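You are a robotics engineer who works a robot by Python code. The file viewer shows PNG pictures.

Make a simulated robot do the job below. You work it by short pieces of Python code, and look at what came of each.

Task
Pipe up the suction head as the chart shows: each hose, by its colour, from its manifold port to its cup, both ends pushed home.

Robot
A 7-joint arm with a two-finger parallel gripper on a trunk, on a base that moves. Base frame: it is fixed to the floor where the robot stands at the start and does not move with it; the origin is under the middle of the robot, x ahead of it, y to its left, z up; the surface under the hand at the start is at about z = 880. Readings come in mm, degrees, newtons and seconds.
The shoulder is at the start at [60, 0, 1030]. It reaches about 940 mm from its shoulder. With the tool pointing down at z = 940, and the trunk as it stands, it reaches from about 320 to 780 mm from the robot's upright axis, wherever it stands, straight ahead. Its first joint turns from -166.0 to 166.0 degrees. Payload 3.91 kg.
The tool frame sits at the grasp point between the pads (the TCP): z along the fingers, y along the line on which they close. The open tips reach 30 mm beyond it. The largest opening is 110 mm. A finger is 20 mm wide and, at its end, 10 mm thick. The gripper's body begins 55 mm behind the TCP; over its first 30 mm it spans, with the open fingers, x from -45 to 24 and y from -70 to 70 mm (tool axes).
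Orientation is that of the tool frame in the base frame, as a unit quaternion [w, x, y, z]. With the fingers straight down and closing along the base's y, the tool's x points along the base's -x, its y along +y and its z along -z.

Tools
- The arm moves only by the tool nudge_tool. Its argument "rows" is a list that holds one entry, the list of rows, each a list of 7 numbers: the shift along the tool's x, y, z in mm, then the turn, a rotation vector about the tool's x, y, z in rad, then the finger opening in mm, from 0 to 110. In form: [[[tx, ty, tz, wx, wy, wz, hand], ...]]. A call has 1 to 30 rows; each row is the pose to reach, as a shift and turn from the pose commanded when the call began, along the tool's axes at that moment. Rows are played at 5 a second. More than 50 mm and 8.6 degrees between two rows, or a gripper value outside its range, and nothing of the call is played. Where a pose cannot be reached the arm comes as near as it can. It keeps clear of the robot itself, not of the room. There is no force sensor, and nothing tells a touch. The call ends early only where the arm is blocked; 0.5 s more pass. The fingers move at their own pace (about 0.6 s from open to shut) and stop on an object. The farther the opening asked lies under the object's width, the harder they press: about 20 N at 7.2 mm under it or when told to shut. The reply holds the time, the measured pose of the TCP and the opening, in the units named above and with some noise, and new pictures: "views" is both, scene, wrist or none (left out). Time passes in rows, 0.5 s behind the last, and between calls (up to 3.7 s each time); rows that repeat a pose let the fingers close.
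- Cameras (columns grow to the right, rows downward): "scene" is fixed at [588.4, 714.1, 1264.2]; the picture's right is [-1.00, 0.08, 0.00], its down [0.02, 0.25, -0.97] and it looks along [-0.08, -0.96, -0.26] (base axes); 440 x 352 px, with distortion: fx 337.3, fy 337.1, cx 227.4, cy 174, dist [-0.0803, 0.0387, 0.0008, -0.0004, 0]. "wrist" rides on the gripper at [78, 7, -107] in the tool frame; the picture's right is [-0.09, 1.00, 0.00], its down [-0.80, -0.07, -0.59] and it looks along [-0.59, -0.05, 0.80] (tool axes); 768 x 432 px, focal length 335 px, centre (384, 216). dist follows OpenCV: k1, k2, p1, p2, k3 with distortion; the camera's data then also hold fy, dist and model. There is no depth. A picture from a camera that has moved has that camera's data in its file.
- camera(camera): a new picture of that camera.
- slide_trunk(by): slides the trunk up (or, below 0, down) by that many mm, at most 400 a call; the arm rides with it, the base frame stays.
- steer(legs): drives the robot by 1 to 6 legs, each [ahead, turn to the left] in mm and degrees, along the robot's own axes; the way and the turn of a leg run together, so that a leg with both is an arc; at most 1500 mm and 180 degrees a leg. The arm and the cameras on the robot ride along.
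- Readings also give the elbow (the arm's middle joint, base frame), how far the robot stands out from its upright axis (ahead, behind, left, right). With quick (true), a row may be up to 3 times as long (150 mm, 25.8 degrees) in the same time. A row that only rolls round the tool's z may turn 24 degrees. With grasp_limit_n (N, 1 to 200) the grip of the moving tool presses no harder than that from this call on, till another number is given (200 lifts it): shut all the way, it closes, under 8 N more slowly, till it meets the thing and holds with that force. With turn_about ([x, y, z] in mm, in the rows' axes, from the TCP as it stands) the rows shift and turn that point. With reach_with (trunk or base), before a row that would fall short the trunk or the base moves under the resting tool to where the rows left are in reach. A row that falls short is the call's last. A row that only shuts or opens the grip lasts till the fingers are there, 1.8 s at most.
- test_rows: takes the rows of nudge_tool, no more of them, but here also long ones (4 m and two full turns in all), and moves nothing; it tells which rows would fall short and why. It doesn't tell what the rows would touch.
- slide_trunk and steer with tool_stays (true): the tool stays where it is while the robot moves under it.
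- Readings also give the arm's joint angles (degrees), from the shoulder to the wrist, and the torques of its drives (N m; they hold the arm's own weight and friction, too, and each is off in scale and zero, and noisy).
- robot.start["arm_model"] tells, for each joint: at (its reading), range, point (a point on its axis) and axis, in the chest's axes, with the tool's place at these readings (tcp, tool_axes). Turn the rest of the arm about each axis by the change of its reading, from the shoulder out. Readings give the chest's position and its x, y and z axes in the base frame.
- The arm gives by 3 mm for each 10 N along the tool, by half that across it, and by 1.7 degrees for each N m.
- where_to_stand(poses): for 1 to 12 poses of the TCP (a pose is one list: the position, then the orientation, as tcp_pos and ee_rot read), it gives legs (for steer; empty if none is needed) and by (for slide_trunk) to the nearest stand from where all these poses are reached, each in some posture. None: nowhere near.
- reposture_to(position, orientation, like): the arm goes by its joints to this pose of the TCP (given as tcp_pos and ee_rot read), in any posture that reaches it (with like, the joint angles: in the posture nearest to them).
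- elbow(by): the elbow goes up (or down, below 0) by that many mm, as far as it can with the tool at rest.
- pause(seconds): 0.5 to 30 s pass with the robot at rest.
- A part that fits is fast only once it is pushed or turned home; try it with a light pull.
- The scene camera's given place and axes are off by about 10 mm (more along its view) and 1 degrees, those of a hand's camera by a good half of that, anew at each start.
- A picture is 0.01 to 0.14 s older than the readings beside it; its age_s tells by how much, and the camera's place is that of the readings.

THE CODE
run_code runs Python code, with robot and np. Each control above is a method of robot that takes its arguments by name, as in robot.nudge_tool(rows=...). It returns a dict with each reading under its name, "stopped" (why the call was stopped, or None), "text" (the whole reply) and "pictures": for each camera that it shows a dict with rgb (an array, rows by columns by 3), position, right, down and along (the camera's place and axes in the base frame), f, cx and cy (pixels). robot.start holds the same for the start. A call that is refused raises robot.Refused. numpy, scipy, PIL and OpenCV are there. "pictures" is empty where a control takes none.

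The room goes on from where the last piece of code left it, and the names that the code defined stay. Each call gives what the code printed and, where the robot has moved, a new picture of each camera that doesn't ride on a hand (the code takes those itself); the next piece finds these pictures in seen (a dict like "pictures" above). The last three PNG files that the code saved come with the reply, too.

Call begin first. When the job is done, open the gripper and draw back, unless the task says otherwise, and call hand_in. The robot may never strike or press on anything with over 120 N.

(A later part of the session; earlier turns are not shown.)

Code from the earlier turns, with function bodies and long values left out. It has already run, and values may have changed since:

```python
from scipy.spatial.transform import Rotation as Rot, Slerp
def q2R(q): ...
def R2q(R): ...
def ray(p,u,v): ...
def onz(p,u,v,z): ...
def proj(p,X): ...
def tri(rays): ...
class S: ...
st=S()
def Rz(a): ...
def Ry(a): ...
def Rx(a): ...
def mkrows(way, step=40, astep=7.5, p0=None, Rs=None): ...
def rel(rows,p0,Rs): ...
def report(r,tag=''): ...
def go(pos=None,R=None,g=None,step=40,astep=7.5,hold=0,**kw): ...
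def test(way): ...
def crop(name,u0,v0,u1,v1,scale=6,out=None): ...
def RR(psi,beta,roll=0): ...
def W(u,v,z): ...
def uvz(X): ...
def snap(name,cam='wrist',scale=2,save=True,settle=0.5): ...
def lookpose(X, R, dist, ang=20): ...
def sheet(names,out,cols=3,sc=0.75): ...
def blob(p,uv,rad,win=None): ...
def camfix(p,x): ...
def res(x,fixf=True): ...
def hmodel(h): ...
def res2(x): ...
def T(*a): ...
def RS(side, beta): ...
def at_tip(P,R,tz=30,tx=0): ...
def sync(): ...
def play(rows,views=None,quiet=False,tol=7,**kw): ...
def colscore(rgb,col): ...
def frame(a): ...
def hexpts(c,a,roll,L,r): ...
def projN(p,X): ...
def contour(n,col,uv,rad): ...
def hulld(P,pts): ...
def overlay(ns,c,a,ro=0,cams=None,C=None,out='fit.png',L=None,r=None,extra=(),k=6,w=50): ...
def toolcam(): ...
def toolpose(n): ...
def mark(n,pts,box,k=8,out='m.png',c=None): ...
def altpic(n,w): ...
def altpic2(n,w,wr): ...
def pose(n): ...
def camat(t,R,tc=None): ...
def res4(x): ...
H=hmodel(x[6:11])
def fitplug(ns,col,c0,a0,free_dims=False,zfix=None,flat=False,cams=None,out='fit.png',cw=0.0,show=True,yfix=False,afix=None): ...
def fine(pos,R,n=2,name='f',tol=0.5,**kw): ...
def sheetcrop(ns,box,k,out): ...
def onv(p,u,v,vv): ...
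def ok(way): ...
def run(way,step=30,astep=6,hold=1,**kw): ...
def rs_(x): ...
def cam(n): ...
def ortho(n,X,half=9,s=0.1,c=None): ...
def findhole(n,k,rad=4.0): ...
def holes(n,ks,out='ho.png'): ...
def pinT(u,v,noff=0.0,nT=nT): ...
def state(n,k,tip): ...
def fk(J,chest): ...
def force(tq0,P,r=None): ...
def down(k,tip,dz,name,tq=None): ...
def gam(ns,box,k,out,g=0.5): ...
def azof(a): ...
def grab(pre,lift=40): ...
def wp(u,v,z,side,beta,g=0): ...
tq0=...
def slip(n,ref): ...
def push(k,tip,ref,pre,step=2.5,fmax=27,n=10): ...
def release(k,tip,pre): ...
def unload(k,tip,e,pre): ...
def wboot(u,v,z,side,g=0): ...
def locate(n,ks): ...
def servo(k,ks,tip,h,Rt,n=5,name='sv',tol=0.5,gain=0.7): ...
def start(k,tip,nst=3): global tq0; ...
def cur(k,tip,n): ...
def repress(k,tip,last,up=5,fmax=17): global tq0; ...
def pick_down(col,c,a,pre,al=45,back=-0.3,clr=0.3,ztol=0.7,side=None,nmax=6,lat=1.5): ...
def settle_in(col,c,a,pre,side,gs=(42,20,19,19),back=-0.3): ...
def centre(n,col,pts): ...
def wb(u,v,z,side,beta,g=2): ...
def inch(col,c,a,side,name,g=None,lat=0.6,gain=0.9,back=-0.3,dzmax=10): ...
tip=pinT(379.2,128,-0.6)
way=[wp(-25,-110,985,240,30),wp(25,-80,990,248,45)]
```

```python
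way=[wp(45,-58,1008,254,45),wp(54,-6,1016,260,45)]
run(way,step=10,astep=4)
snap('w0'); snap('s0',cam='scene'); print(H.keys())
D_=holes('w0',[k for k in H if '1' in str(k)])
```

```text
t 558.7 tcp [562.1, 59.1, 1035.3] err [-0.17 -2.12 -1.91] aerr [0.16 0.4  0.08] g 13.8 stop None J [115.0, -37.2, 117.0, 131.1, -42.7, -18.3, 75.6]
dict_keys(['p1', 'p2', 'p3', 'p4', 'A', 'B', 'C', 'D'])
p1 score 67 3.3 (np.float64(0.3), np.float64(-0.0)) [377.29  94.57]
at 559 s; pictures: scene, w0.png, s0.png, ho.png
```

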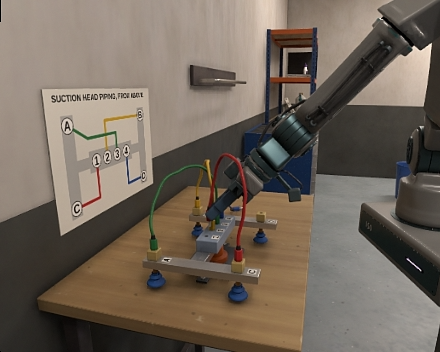

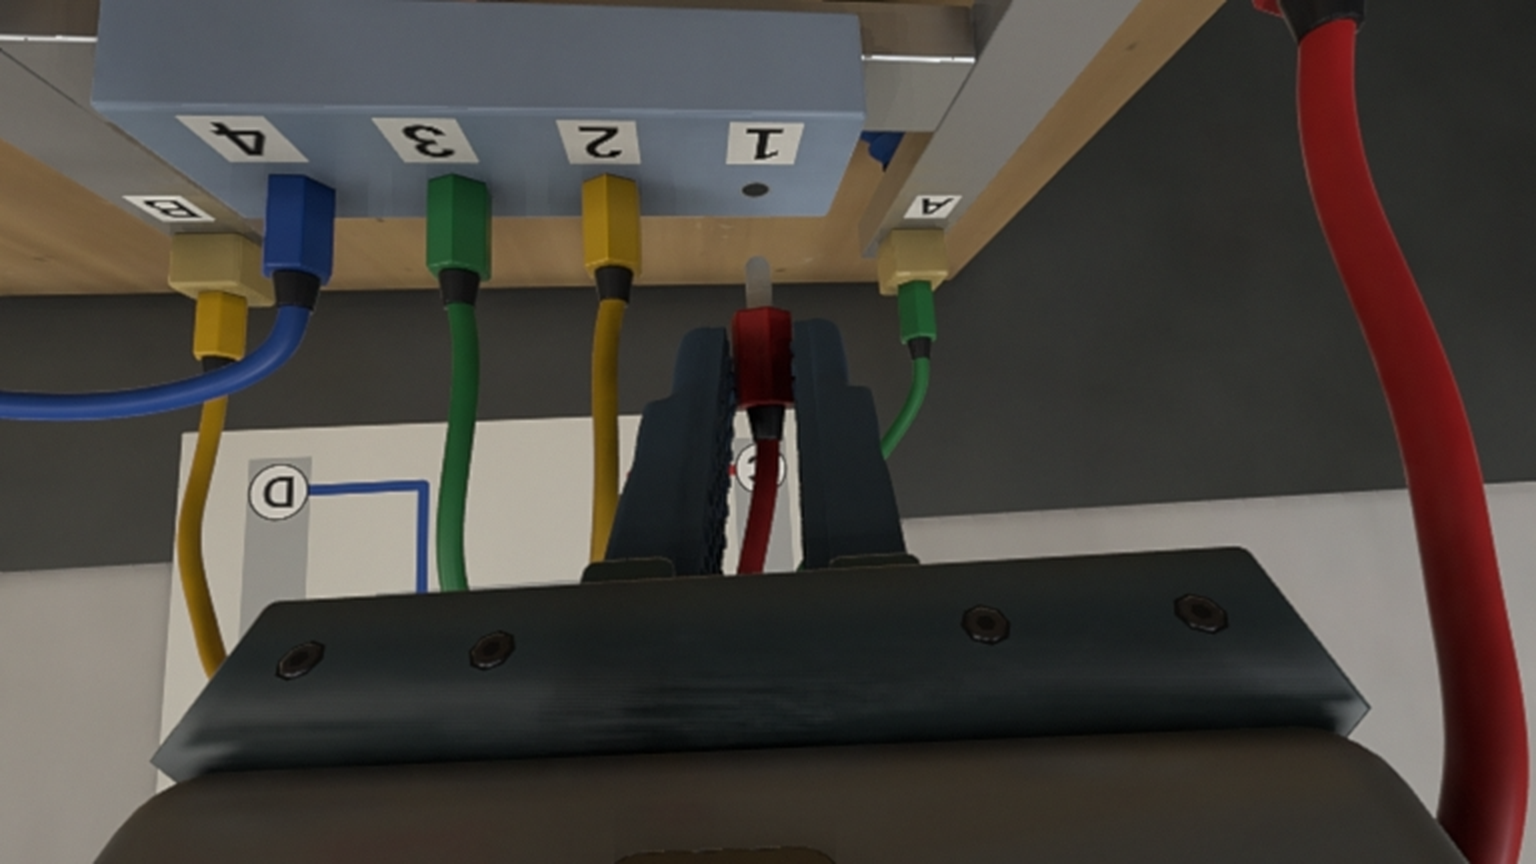

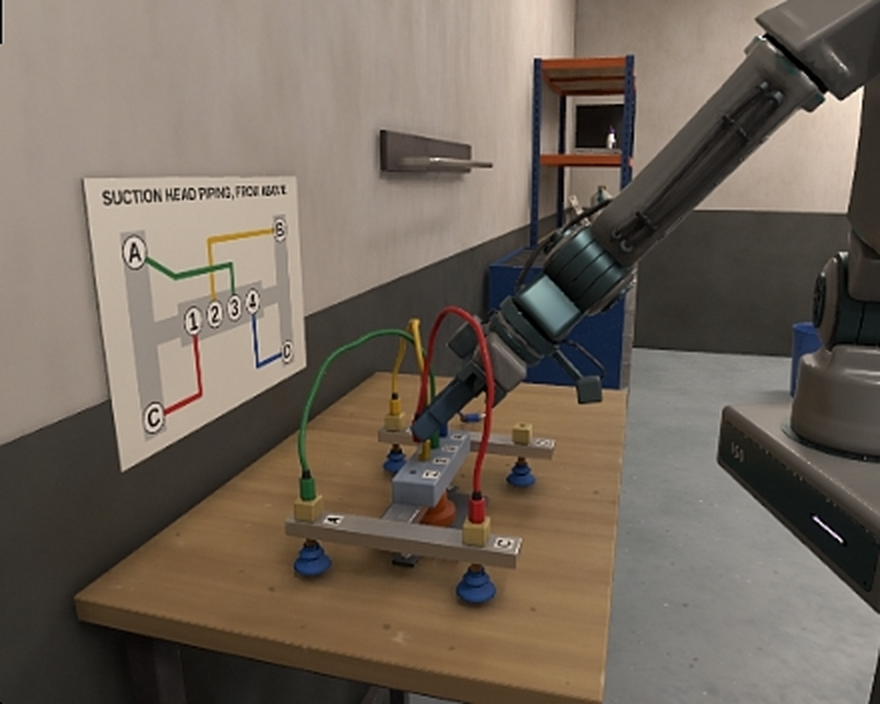

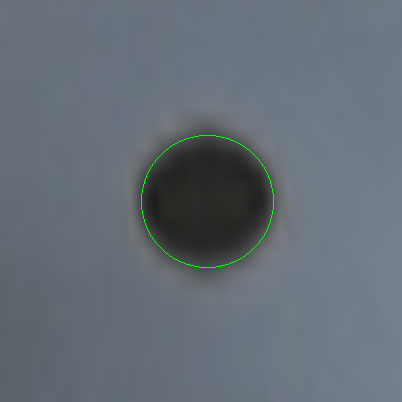

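```python
Rt=RS(260,45)
e=servo('p1',['p1'],tip,9,Rt,n=2)
e=servo('p1',['p1'],tip,4,Rt,n=5)
gam(['w0','sv'],(345,80,415,230),6,'k1.png',0.7)
```

```text
pin-hole u -0.76 v -6.67 z 20.91 n 1 corr [-0.02 -0.09 -0.  ] ang [-0.1  -0.4  -0.01]
  pin-hole u -0.63 v -2.85 z 10.36 n 1 corr [-0.05  0.38 -0.25] ang [-0.11 -0.33 -0.08]
  pin-hole u 0.50 v -0.17 z 9.53 n 1 corr [-0.06 -0.95  0.21] ang [-0.17 -0.4  -0.06]
  pin-hole u 0.44 v -0.31 z 9.58 n 1 corr [-0.06 -0.95  0.21] ang [-0.17 -0.4  -0.06]
  pin-hole u -0.55 v -0.16 z 4.35 n 1 corr [-0.31 -0.34 -0.55] ang [-0.11 -0.45 -0.07]
  pin-hole u 0.55 v -1.06 z 4.59 n 1 corr [0.11 0.34 0.09] ang [-0.13 -0.25 -0.1 ]
  pin-hole u 0.10 v 0.94 z 3.20 n 1 corr [-0.37 -0.5  -0.63] ang [-0.12 -0.27 -0.1 ]
  pin-hole u -0.35 v -1.93 z 4.26 n 1 corr [-0.06  0.3  -0.28] ang [-0.03 -0.27 -0.07]
  pin-hole u 0.39 v 0.92 z 3.85 n 1 corr [-0.01  0.47 -0.24] ang [-0.05 -0.23 -0.04]
at 566 s; pictures: scene, k1.png
```

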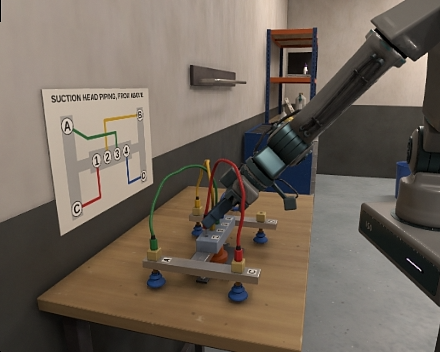

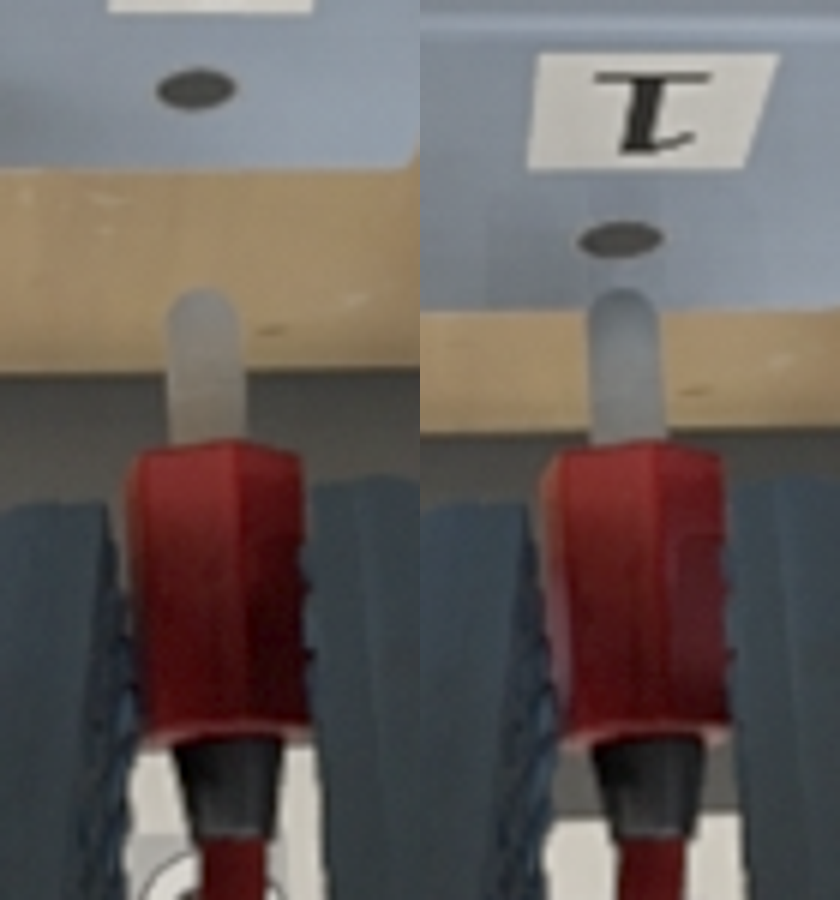

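```python
e=servo('p1',['p1'],tip,4,Rt,n=3,gain=0.3,tol=0.7)
if np.linalg.norm(e[:2])<1.1: start('p1',tip)
```

```text
pin-hole u 0.36 v 0.81 z 3.80 n 1 corr [-0.03  0.49 -0.27] ang [-0.05 -0.23 -0.04]
  pin-hole u 0.36 v 0.81 z 3.80 n 1 corr [-0.03  0.49 -0.27] ang [-0.05 -0.23 -0.04]
  pin-hole u 0.36 v 0.81 z 3.80 n 1 corr [-0.03  0.49 -0.27] ang [-0.05 -0.23 -0.04]
  pin-hole u 0.71 v 1.17 z 4.53 n 1 corr [ 0.09  0.48 -0.01] ang [-0.07 -0.26 -0.07]
at 568 s; pictures: scene
```

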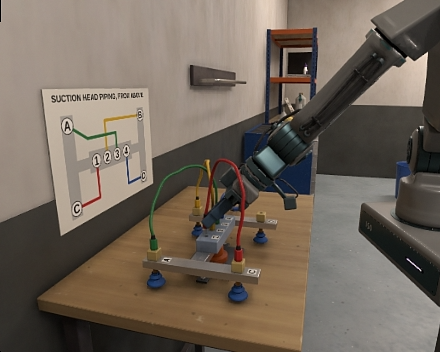

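```python
e=servo('p1',['p1'],tip,4,Rt,n=3,gain=0.55,tol=0.7)
```

```text
  pin-hole u 0.60 v 1.18 z 4.52 n 1 corr [ 0.07  0.38 -0.02] ang [-0.07 -0.26 -0.07]
  pin-hole u -0.49 v -0.20 z 3.58 n 1 corr [ 0.2  -0.36  0.66] ang [-0.05 -0.32 -0.02]
at 570 s; pictures: scene
```

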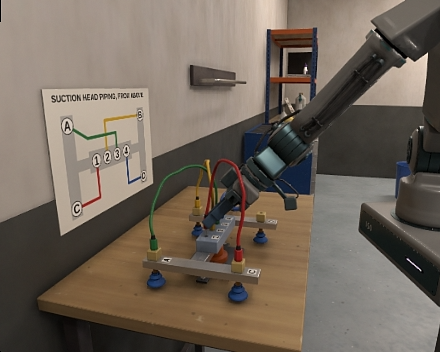

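```python
start('p1',tip)
```

```text
d0 pin u 0.44 v -0.69 z 0.51 | cmd u 0.60 v 0.37 z 2.29 g 13.8 F [ 0.27  0.62 -0.83]
d1 pin u -1.66 v -0.76 z -2.01 | cmd u 0.60 v 0.37 z -0.71 g 13.8 F [ 0.7   1.37 -0.89]
d2 pin u 0.55 v -0.84 z -4.35 | cmd u 0.60 v 0.37 z -3.71 g 13.8 F [ 2.   -0.31  2.45]
at 573 s; pictures: scene, k1.png
```

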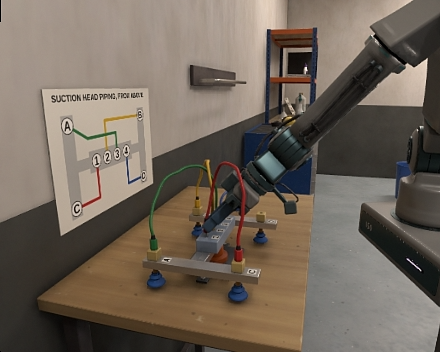

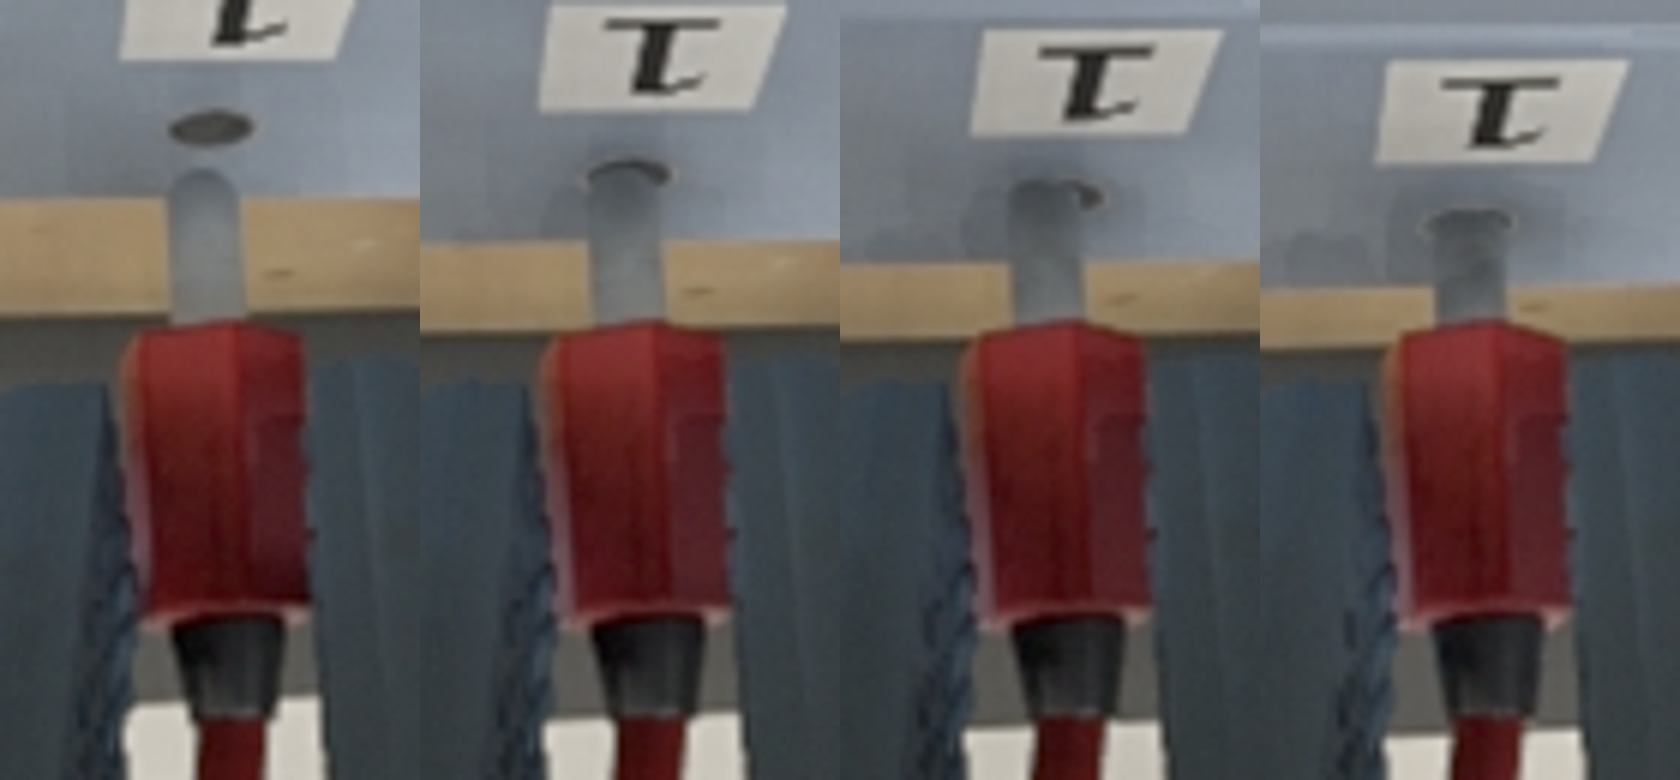

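```python
ns=push('p1',tip,'d2','e')
gam(ns[-4:],(345,100,415,240),6,'k1.png',0.7)
```

```text
e0 pin u 0.62 v -0.10 z -6.97 | cmd u 0.60 v 0.37 z -6.21 g 13.8 F [2.91 1.32 3.06]
     slip 0.0 depth 7.0
e1 pin u 0.87 v -0.39 z -8.14 | cmd u 0.60 v 0.37 z -8.71 g 13.8 F [ 2.18 -0.32  4.24]
     slip 0.0 depth 8.1
e2 pin u -0.14 v -0.23 z -9.11 | cmd u 0.60 v 0.37 z -11.21 g 13.8 F [ 2.61 -0.48  7.26]
     slip 0.0 depth 9.1
e3 pin u 0.47 v 0.23 z -10.19 | cmd u 0.60 v 0.37 z -13.71 g 13.8 F [ 2.89  0.37 10.18]
     slip 0.0 depth 10.1
e4 pin u 0.76 v 0.13 z -13.13 | cmd u 0.60 v 0.37 z -16.21 g 13.8 F [2.97 0.64 8.22]
     slip 0.0 depth 13.1
e5 pin u 0.06 v -0.62 z -15.39 | cmd u 0.60 v 0.37 z -18.71 g 13.8 F [1.7  1.64 9.79]
     slip 0.0 depth 15.4
e6 pin u 0.82 v -0.46 z -14.58 | cmd u 0.60 v 0.37 z -21.21 g 13.8 F [ 2.76  0.67 15.65]
     slip 0.0 depth 14.5
at 580 s; pictures: scene, k1.png
```

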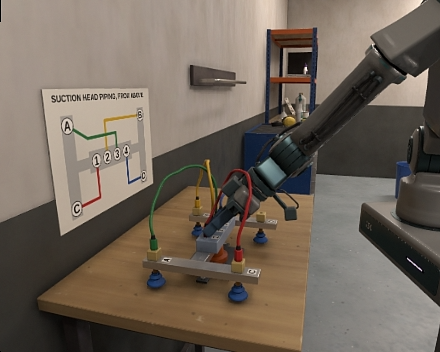

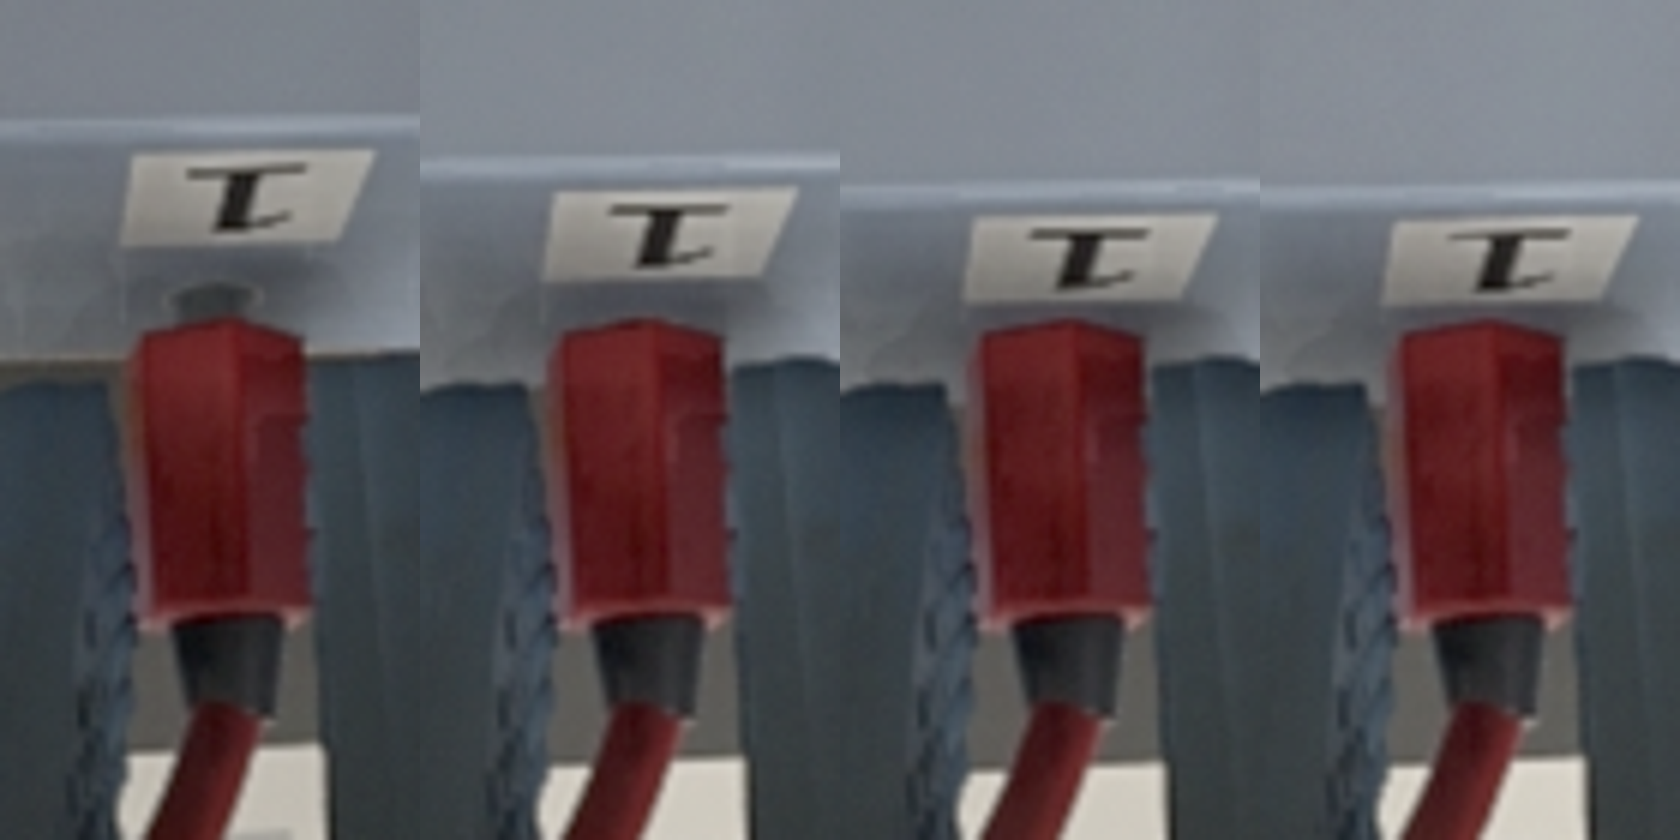

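```python
unload('p1',tip,cur('p1',tip,ns[-1]),'e')
go(st.pos+[0,0,2],quiet=True); go(st.pos-st.R[:,2]*45,step=12)
snap('w0'); snap('s0',cam='scene')
gam([ns[-1],'er'],(335,100,425,240),6,'k1.png',0.7)
```

```text
eu pin u 0.75 v -0.69 z -14.79 | cmd u 0.60 v 0.37 z -15.58 g 13.8 F [2.94 2.93 3.21]
PROBLEM time_s: 584.3
tcp_pos: [544.2, 63.2, 1022.2]
ee_rot: [0.375, 0.07, 0.923, -0.049]
gripper_width: 23.9
joint angles: [110.3, -40.0, 114.5, 134.5, -38.1, -19.2, 73.4]
joint torques: [-0.54, 21.62, -10.09, -4.81, 1.74, -0.56, 0.5]
elbow: [183.4, 230.7, 1410.4]
joints allow a turn about the tool's z of: [170.0, -290.0]
trunk travel left (down, up): [-575.0, 35.0]
robot x, y, heading: [2.3, -4.7, -0.1]
stands out: [573.0, 250.0, 310.0, 258.0]
chest position: [3.3, 0.1, 1129.6]
chest axes: [[1.0, 0.0, -0.0036], [0.0, 1.0, -0.0007], [0.0036, 0.0007, 1.0]]
 t 584.3 tcp [544.2, 63.2, 1022.2] err [  6.62  -0.93 -13.7 ] aerr [-2.05  0.94 -0.48] g 23.9 stop None J [110.3, -40.0, 114.5, 134.5, -38.1, -19.2, 73.4]
Traceback (most recent call last):
  File "code102", line 2, in <module>
    go(st.pos+[0,0,2],quiet=True); go(st.pos-st.R[:,2]*45,step=12)
                                   ~~^^^^^^^^^^^^^^^^^^^^^^^^^^^^^
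  File "code3", line 43, in go
    return play(rows,**kw)
  File "code11", line 16, in play
    print('PROBLEM',r['text']); report(r); sync(); raise RuntimeError('stopped')
                                                   ^^^^^^^^^^^^^^^^^^^^^^^^^^^^^
RuntimeError: stopped
at 585 s; pictures: scene
```

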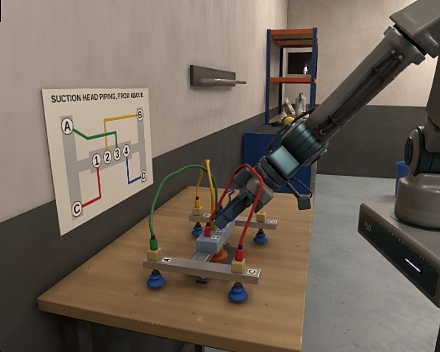

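```python
snap('w0'); snap('s0',cam='scene')
crop('s0',180,130,320,280,7,'k1.png')
print(st.last['joint torques'], force(tq0,H['p1']), uvz(st.pos+st.R@[0,0,30]))
```

```text
[-0.11, 21.24, -9.82, -4.65, 1.72, -0.69, 0.46] (array([  3.19,  11.84, -27.32]), array([ 1.47,  0.04,  0.49,  1.45,  0.41, -0.19,  0.47])) [  48.89  -24.02 1000.85]
at 585 s; pictures: scene, w0.png, s0.png, k1.png
```

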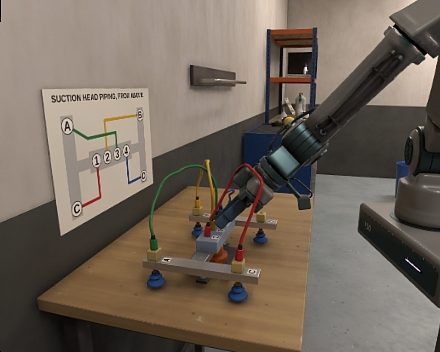

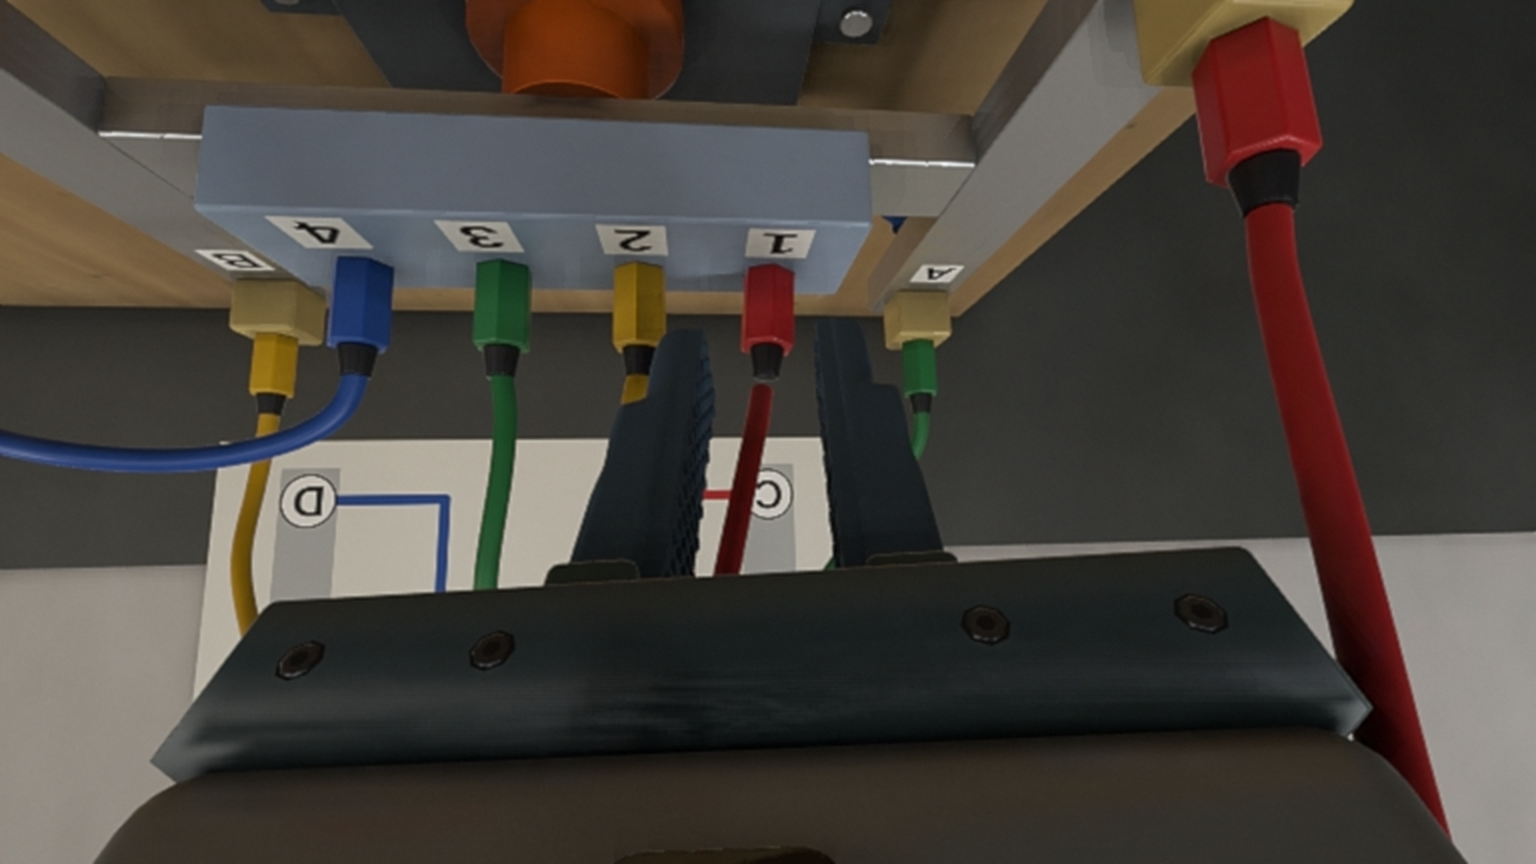

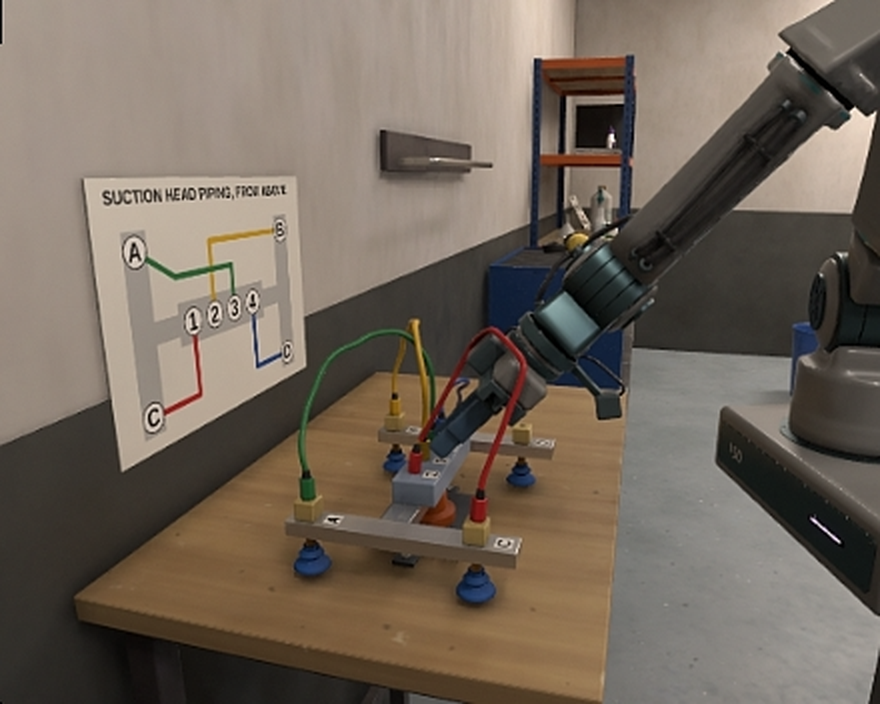

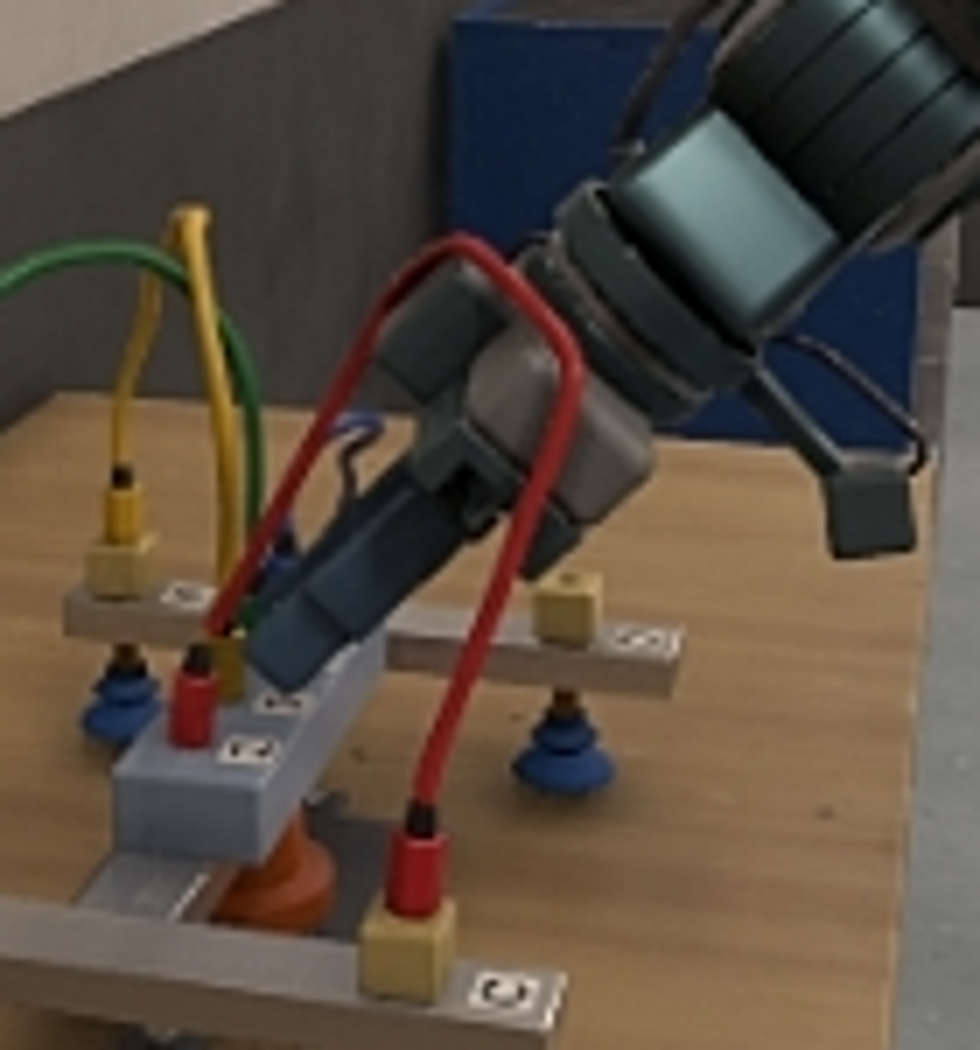

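```python
st.R=RS(260,45); st.pos=np.array([544.2-6.62,63.2+0.93,1022.2+13.7]); st.g=24
print(uvz(st.pos+st.R@[0,0,30]))
run([wp(50,-22,1000,260,45,24),wp(50,-22,986,260,45,24)],step=8)
snap('w0'); snap('s0',cam='scene')
crop('s0',180,130,320,280,7,'k1.png')
print(st.last['joint torques'], force(tq0,H['p1'])[0], uvz(st.pos+st.R@[0,0,30]))
```

```text
[  48.67  -30.28 1014.69]
 t 586.7 tcp [544.7, 61.8, 1005.1] err [-1.14 -0.88 -2.11] aerr [-0.12  0.32 -0.16] g 23.9 stop None J [112.9, -44.0, 115.9, 134.4, -37.1, -24.7, 75.2]
[-0.32, 15.02, -4.33, -2.81, 0.42, -0.21, -0.03] [ 0.39  1.13 -1.03] [ 50. -22. 986.]
at 587 s; pictures: scene, w0.png, s0.png, k1.png
```

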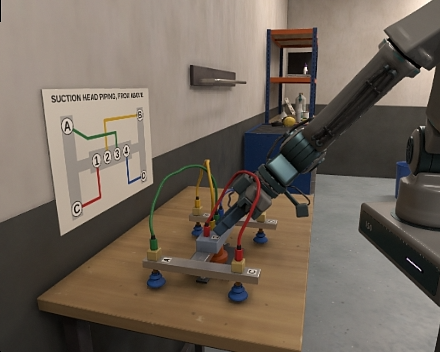

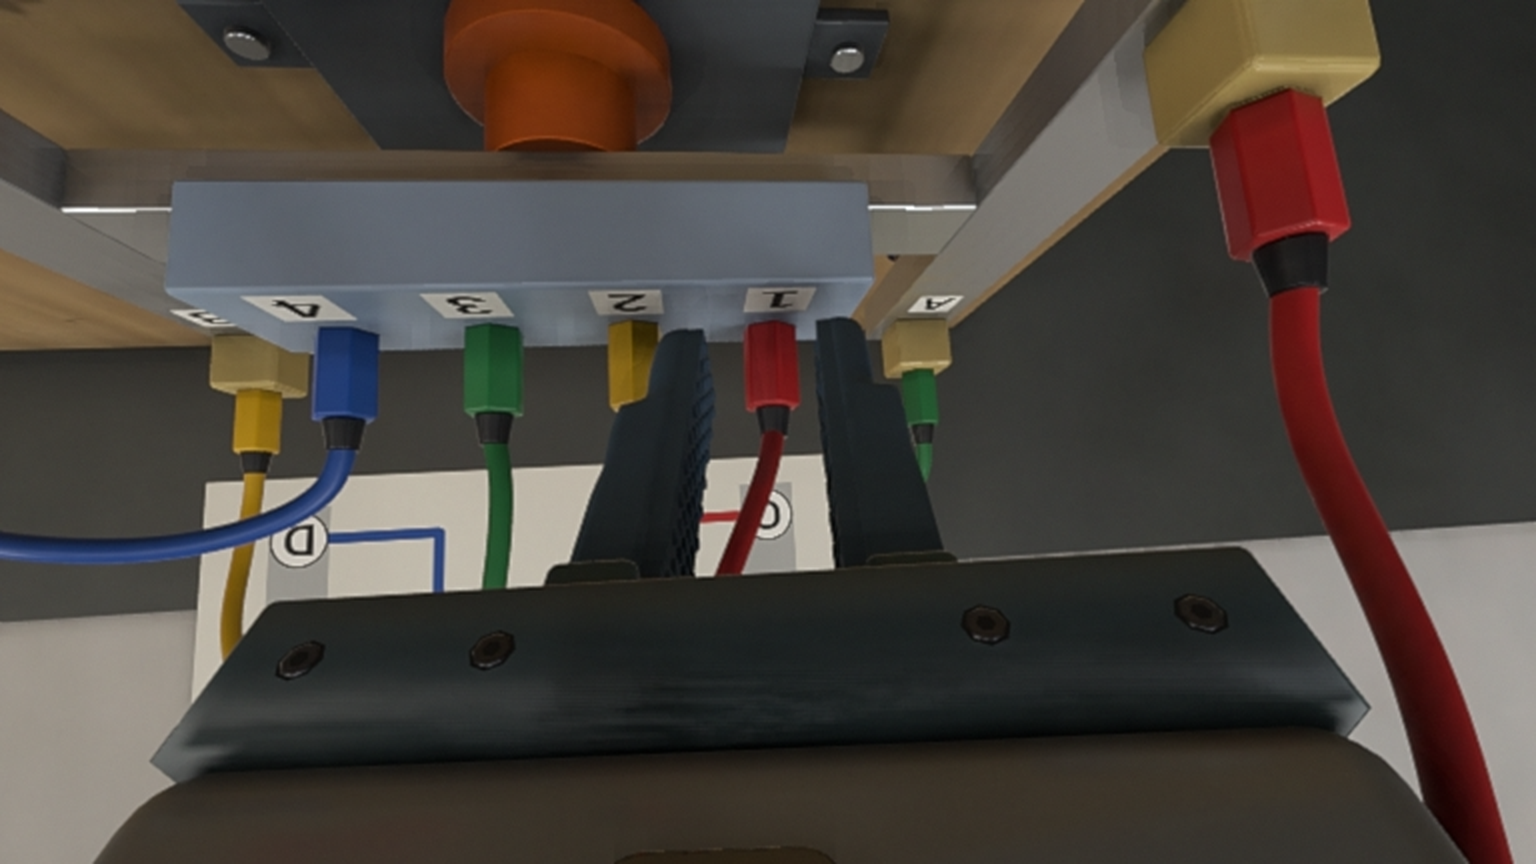

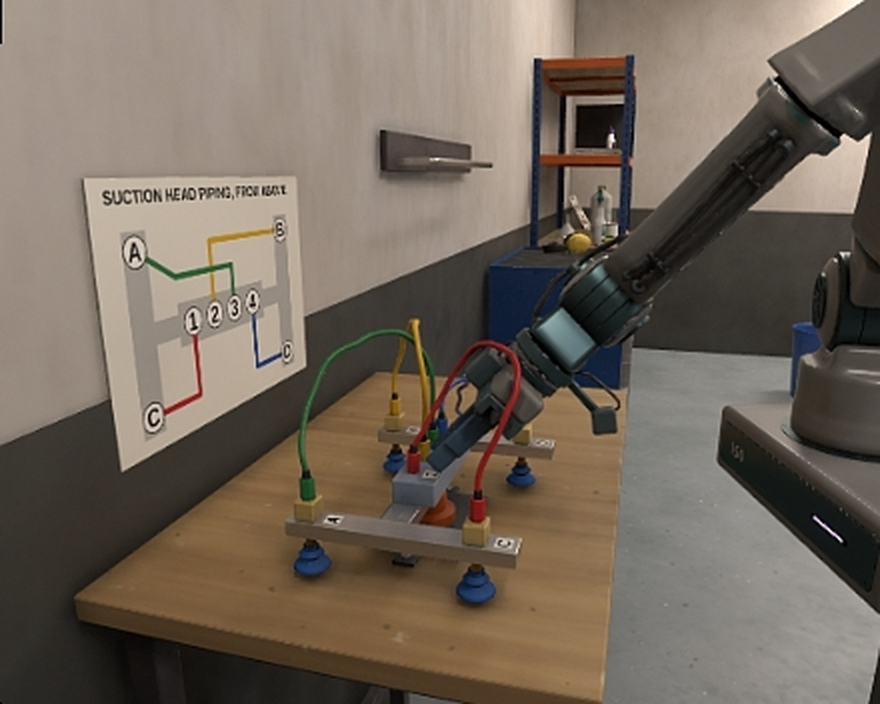

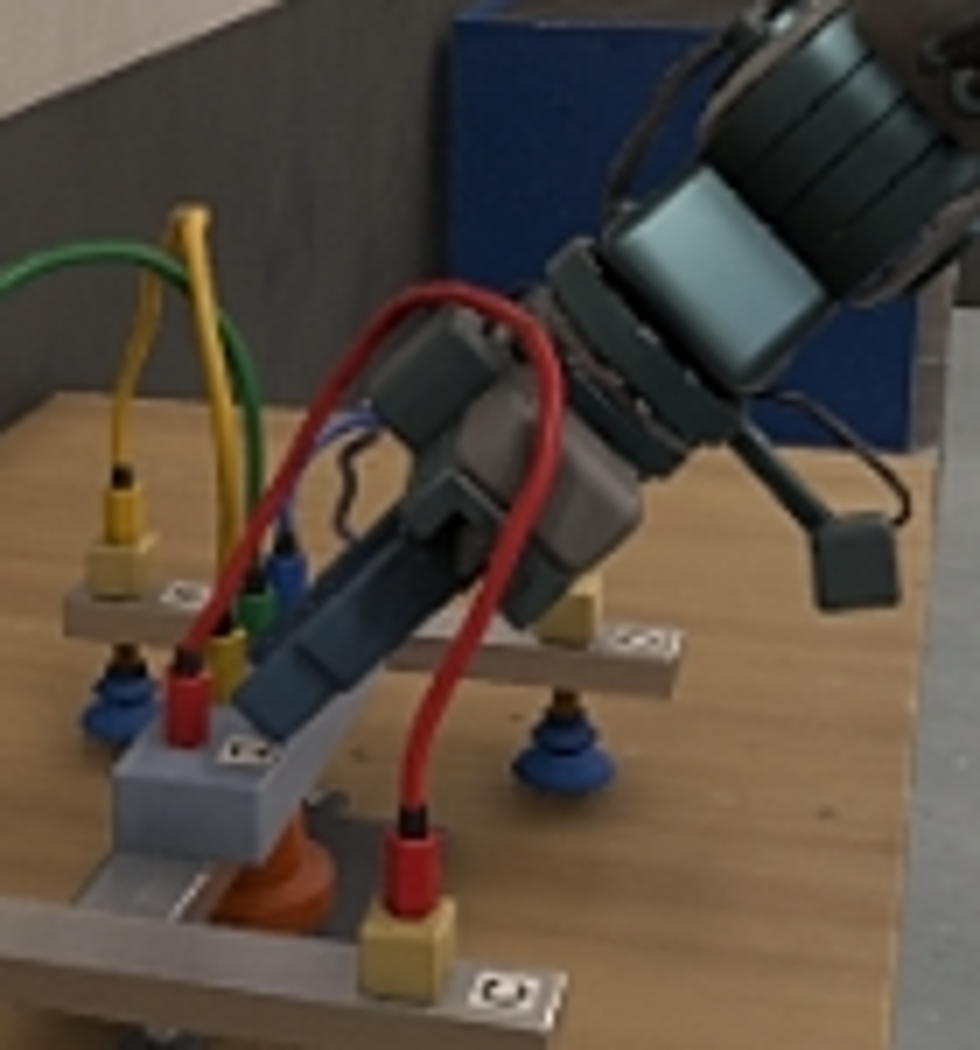

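```python
def wr(u,v,z,side,beta,roll,g=8):
    R=RS(side,beta)@Rot.from_rotvec([0,0,np.radians(roll)]).as_matrix(); return (at_tip(W(u,v,z),R),R,g)
def hlen(w):
    t,R,_=w; K1=t+R@[-48,5,-90]; K2=t+R@[-20,60,-88]; A_=H['p1']+[0,0,29]; B_=H['C']+[0,0,29]
    return round(np.linalg.norm(K1-A_)+np.linalg.norm(K2-K1)+np.linalg.norm(B_-K2)), uvz(K1).round(), uvz(K2).round(), uvz(t+R@[88,7,-107]).round()
for w in [(48.9,-24,1000.8,260,45,0),(50,-22,986,260,45,0),(50,-22,986,260,45,30),(50,-22,986,260,45,-30),(20,-24,986,260,45,-30),(20,-24,986,260,55,-30),(20,-24,988,260,55,-45),(-10,-26,988,260,55,-45),(-10,-26,988,260,55,-60),(-30,-40,988,260,55,-60)]:
    print(w,hlen(wr(*w)),ok([wr(*w)]))
```

```text
(48.9, -24, 1000.8, 260, 45, 0) (318, array([  45.,  -75., 1120.]), array([  96., -103., 1098.]), array([  28., -182., 1035.])) True
(50, -22, 986, 260, 45, 0) (289, array([  46.,  -73., 1105.]), array([  97., -101., 1084.]), array([  29., -180., 1021.])) True
(50, -22, 986, 260, 45, 30) (312, array([  21.,  -71., 1102.]), array([  83.,  -79., 1103.]), array([  74., -177., 1031.])) True
(50, -22, 986, 260, 45, -30) (278, array([  68.,  -83., 1098.]), array([  95., -124., 1060.]), array([ -14., -166., 1027.])) True
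(20, -24, 986, 260, 45, -30) (295, array([  38.,  -85., 1098.]), array([  65., -126., 1060.]), array([ -44., -168., 1027.])) True
(20, -24, 986, 260, 55, -30) (296, array([  35., -104., 1087.]), array([  63., -137., 1043.]), array([ -45., -173.,  999.])) True
(20, -24, 988, 260, 55, -45) (301, array([  43., -110., 1082.]), array([  56., -145., 1033.]), array([ -63., -163., 1012.])) True
(-10, -26, 988, 260, 55, -45) (332, array([  13., -112., 1082.]), array([  26., -147., 1033.]), array([ -93., -165., 1012.])) True
(-10, -26, 988, 260, 55, -60) (340, array([  18., -119., 1073.]), array([  16., -153., 1021.]), array([-106., -152., 1026.])) True
would fall short: row 3 (row 3: joint 4 at its end (1 is at the shoulder); short by 10.0 mm and 7.0 degrees; the last pose is in reach with the trunk moved by -100.0 mm; with reach_with the robot looks for a place from which the rows are in reach)
(-30, -40, 988, 260, 55, -60) (381, array([  -2., -133., 1073.]), array([  -4., -167., 1021.]), array([-126., -166., 1026.])) False
at 587 s; pictures: scene
```

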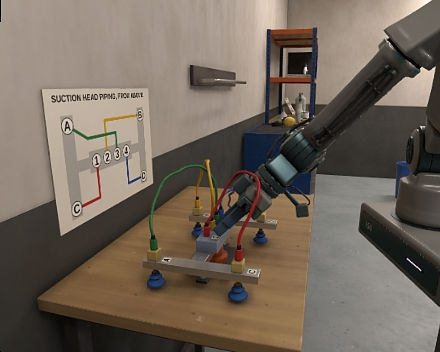

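```python
def look():
    snap('w0'); snap('s0',cam='scene',save=False); crop('s0',180,130,320,280,7,'k1.png')
    print('F',force(tq0,H['p1'])[0],'tips',uvz(st.pos+st.R@[0,0,30]))
w=wr(22,-22,985,260,48,-15); print(hlen(w))
run([wr(50,-22,986,260,45,0),w],step=5,astep=3); look()
```

```text
(294, array([  29.,  -83., 1099.]), array([  69., -117., 1067.]), array([ -22., -177., 1012.]))
 t 589.3 tcp [535.5, 35.9, 1003.7] err [-0.11 -0.49 -1.37] aerr [ 0.25  0.37 -0.07] g 7.4 stop None J [111.4, -51.3, 109.4, 138.5, -36.9, -35.7, 62.9]
F [ 1.68  3.67 -4.42] tips [ 22. -22. 985.]
at 590 s; pictures: scene, w0.png, k1.png
```

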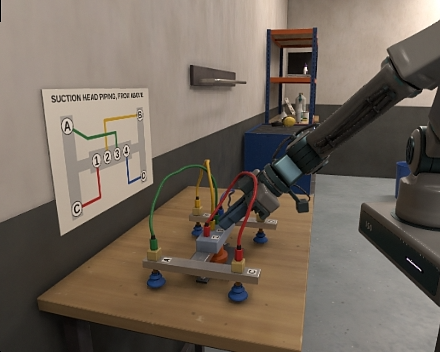

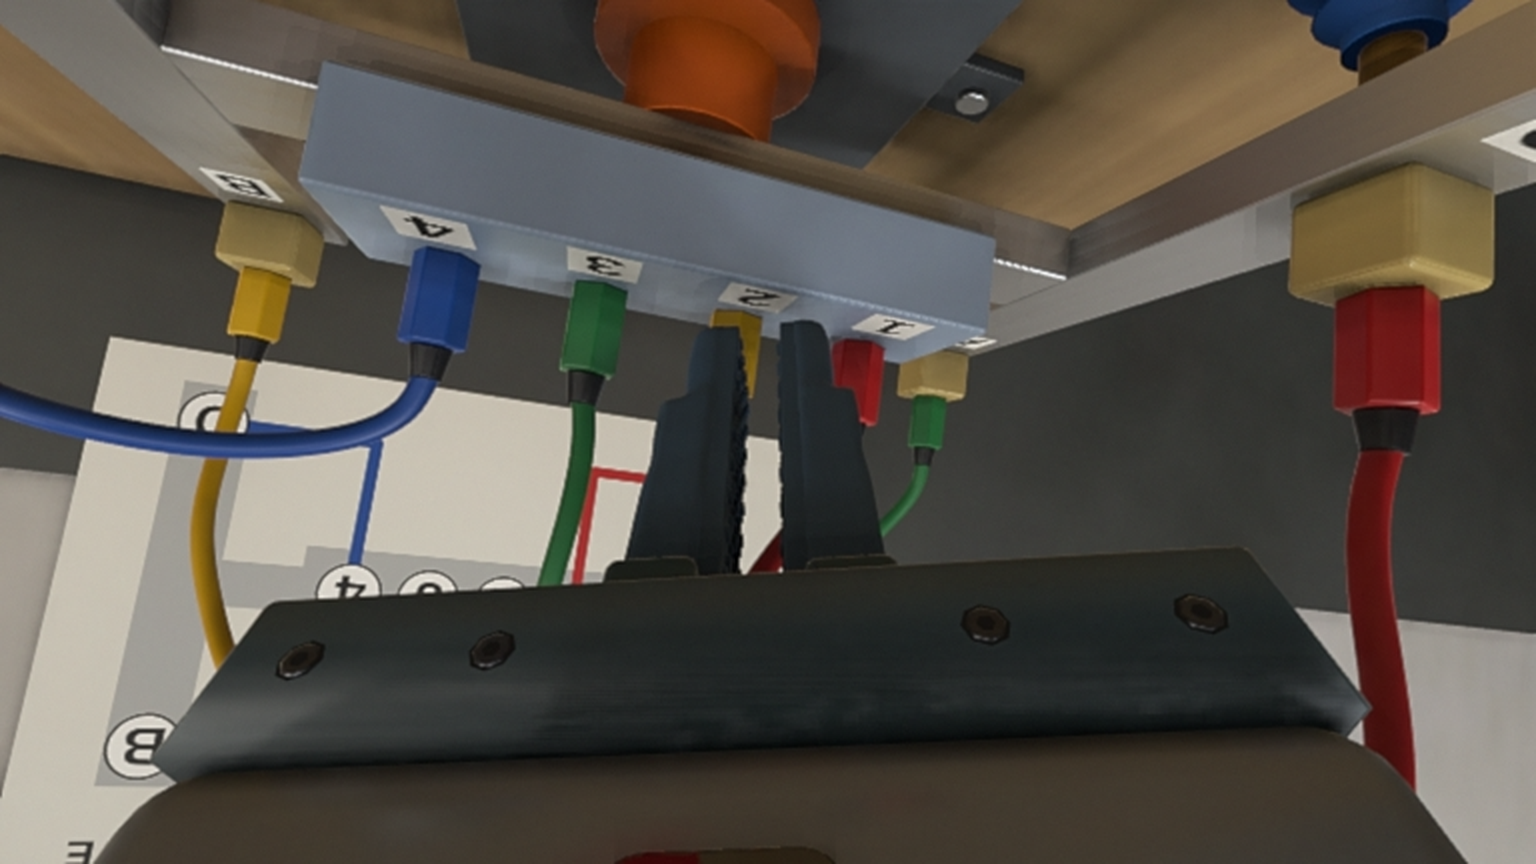

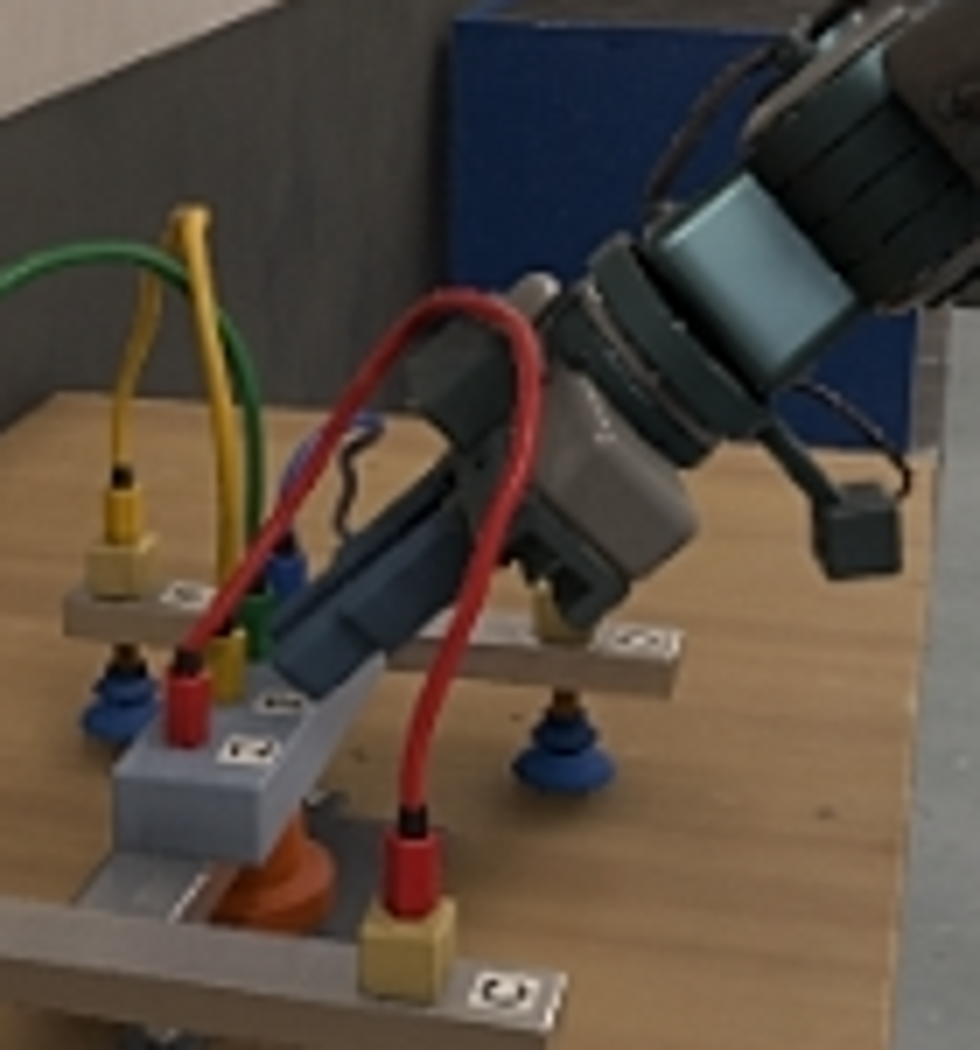

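```python
w=wr(0,-23,985,260,50,-25); print(hlen(w))
run([w],step=5,astep=3); look()
```

```text
(312, array([  13.,  -92., 1094.]), array([  45., -128., 1055.]), array([ -58., -173., 1010.]))
 t 591.2 tcp [525.6, 14.8, 1003.2] err [-1.2  -1.23 -1.08] aerr [ 0.01  0.02 -0.06] g 7.4 stop None J [111.4, -57.0, 105.9, 141.5, -35.3, -43.7, 53.7]
F [ 2.78  5.03 -5.52] tips [  0. -23. 985.]
at 592 s; pictures: scene, w0.png, k1.png
```

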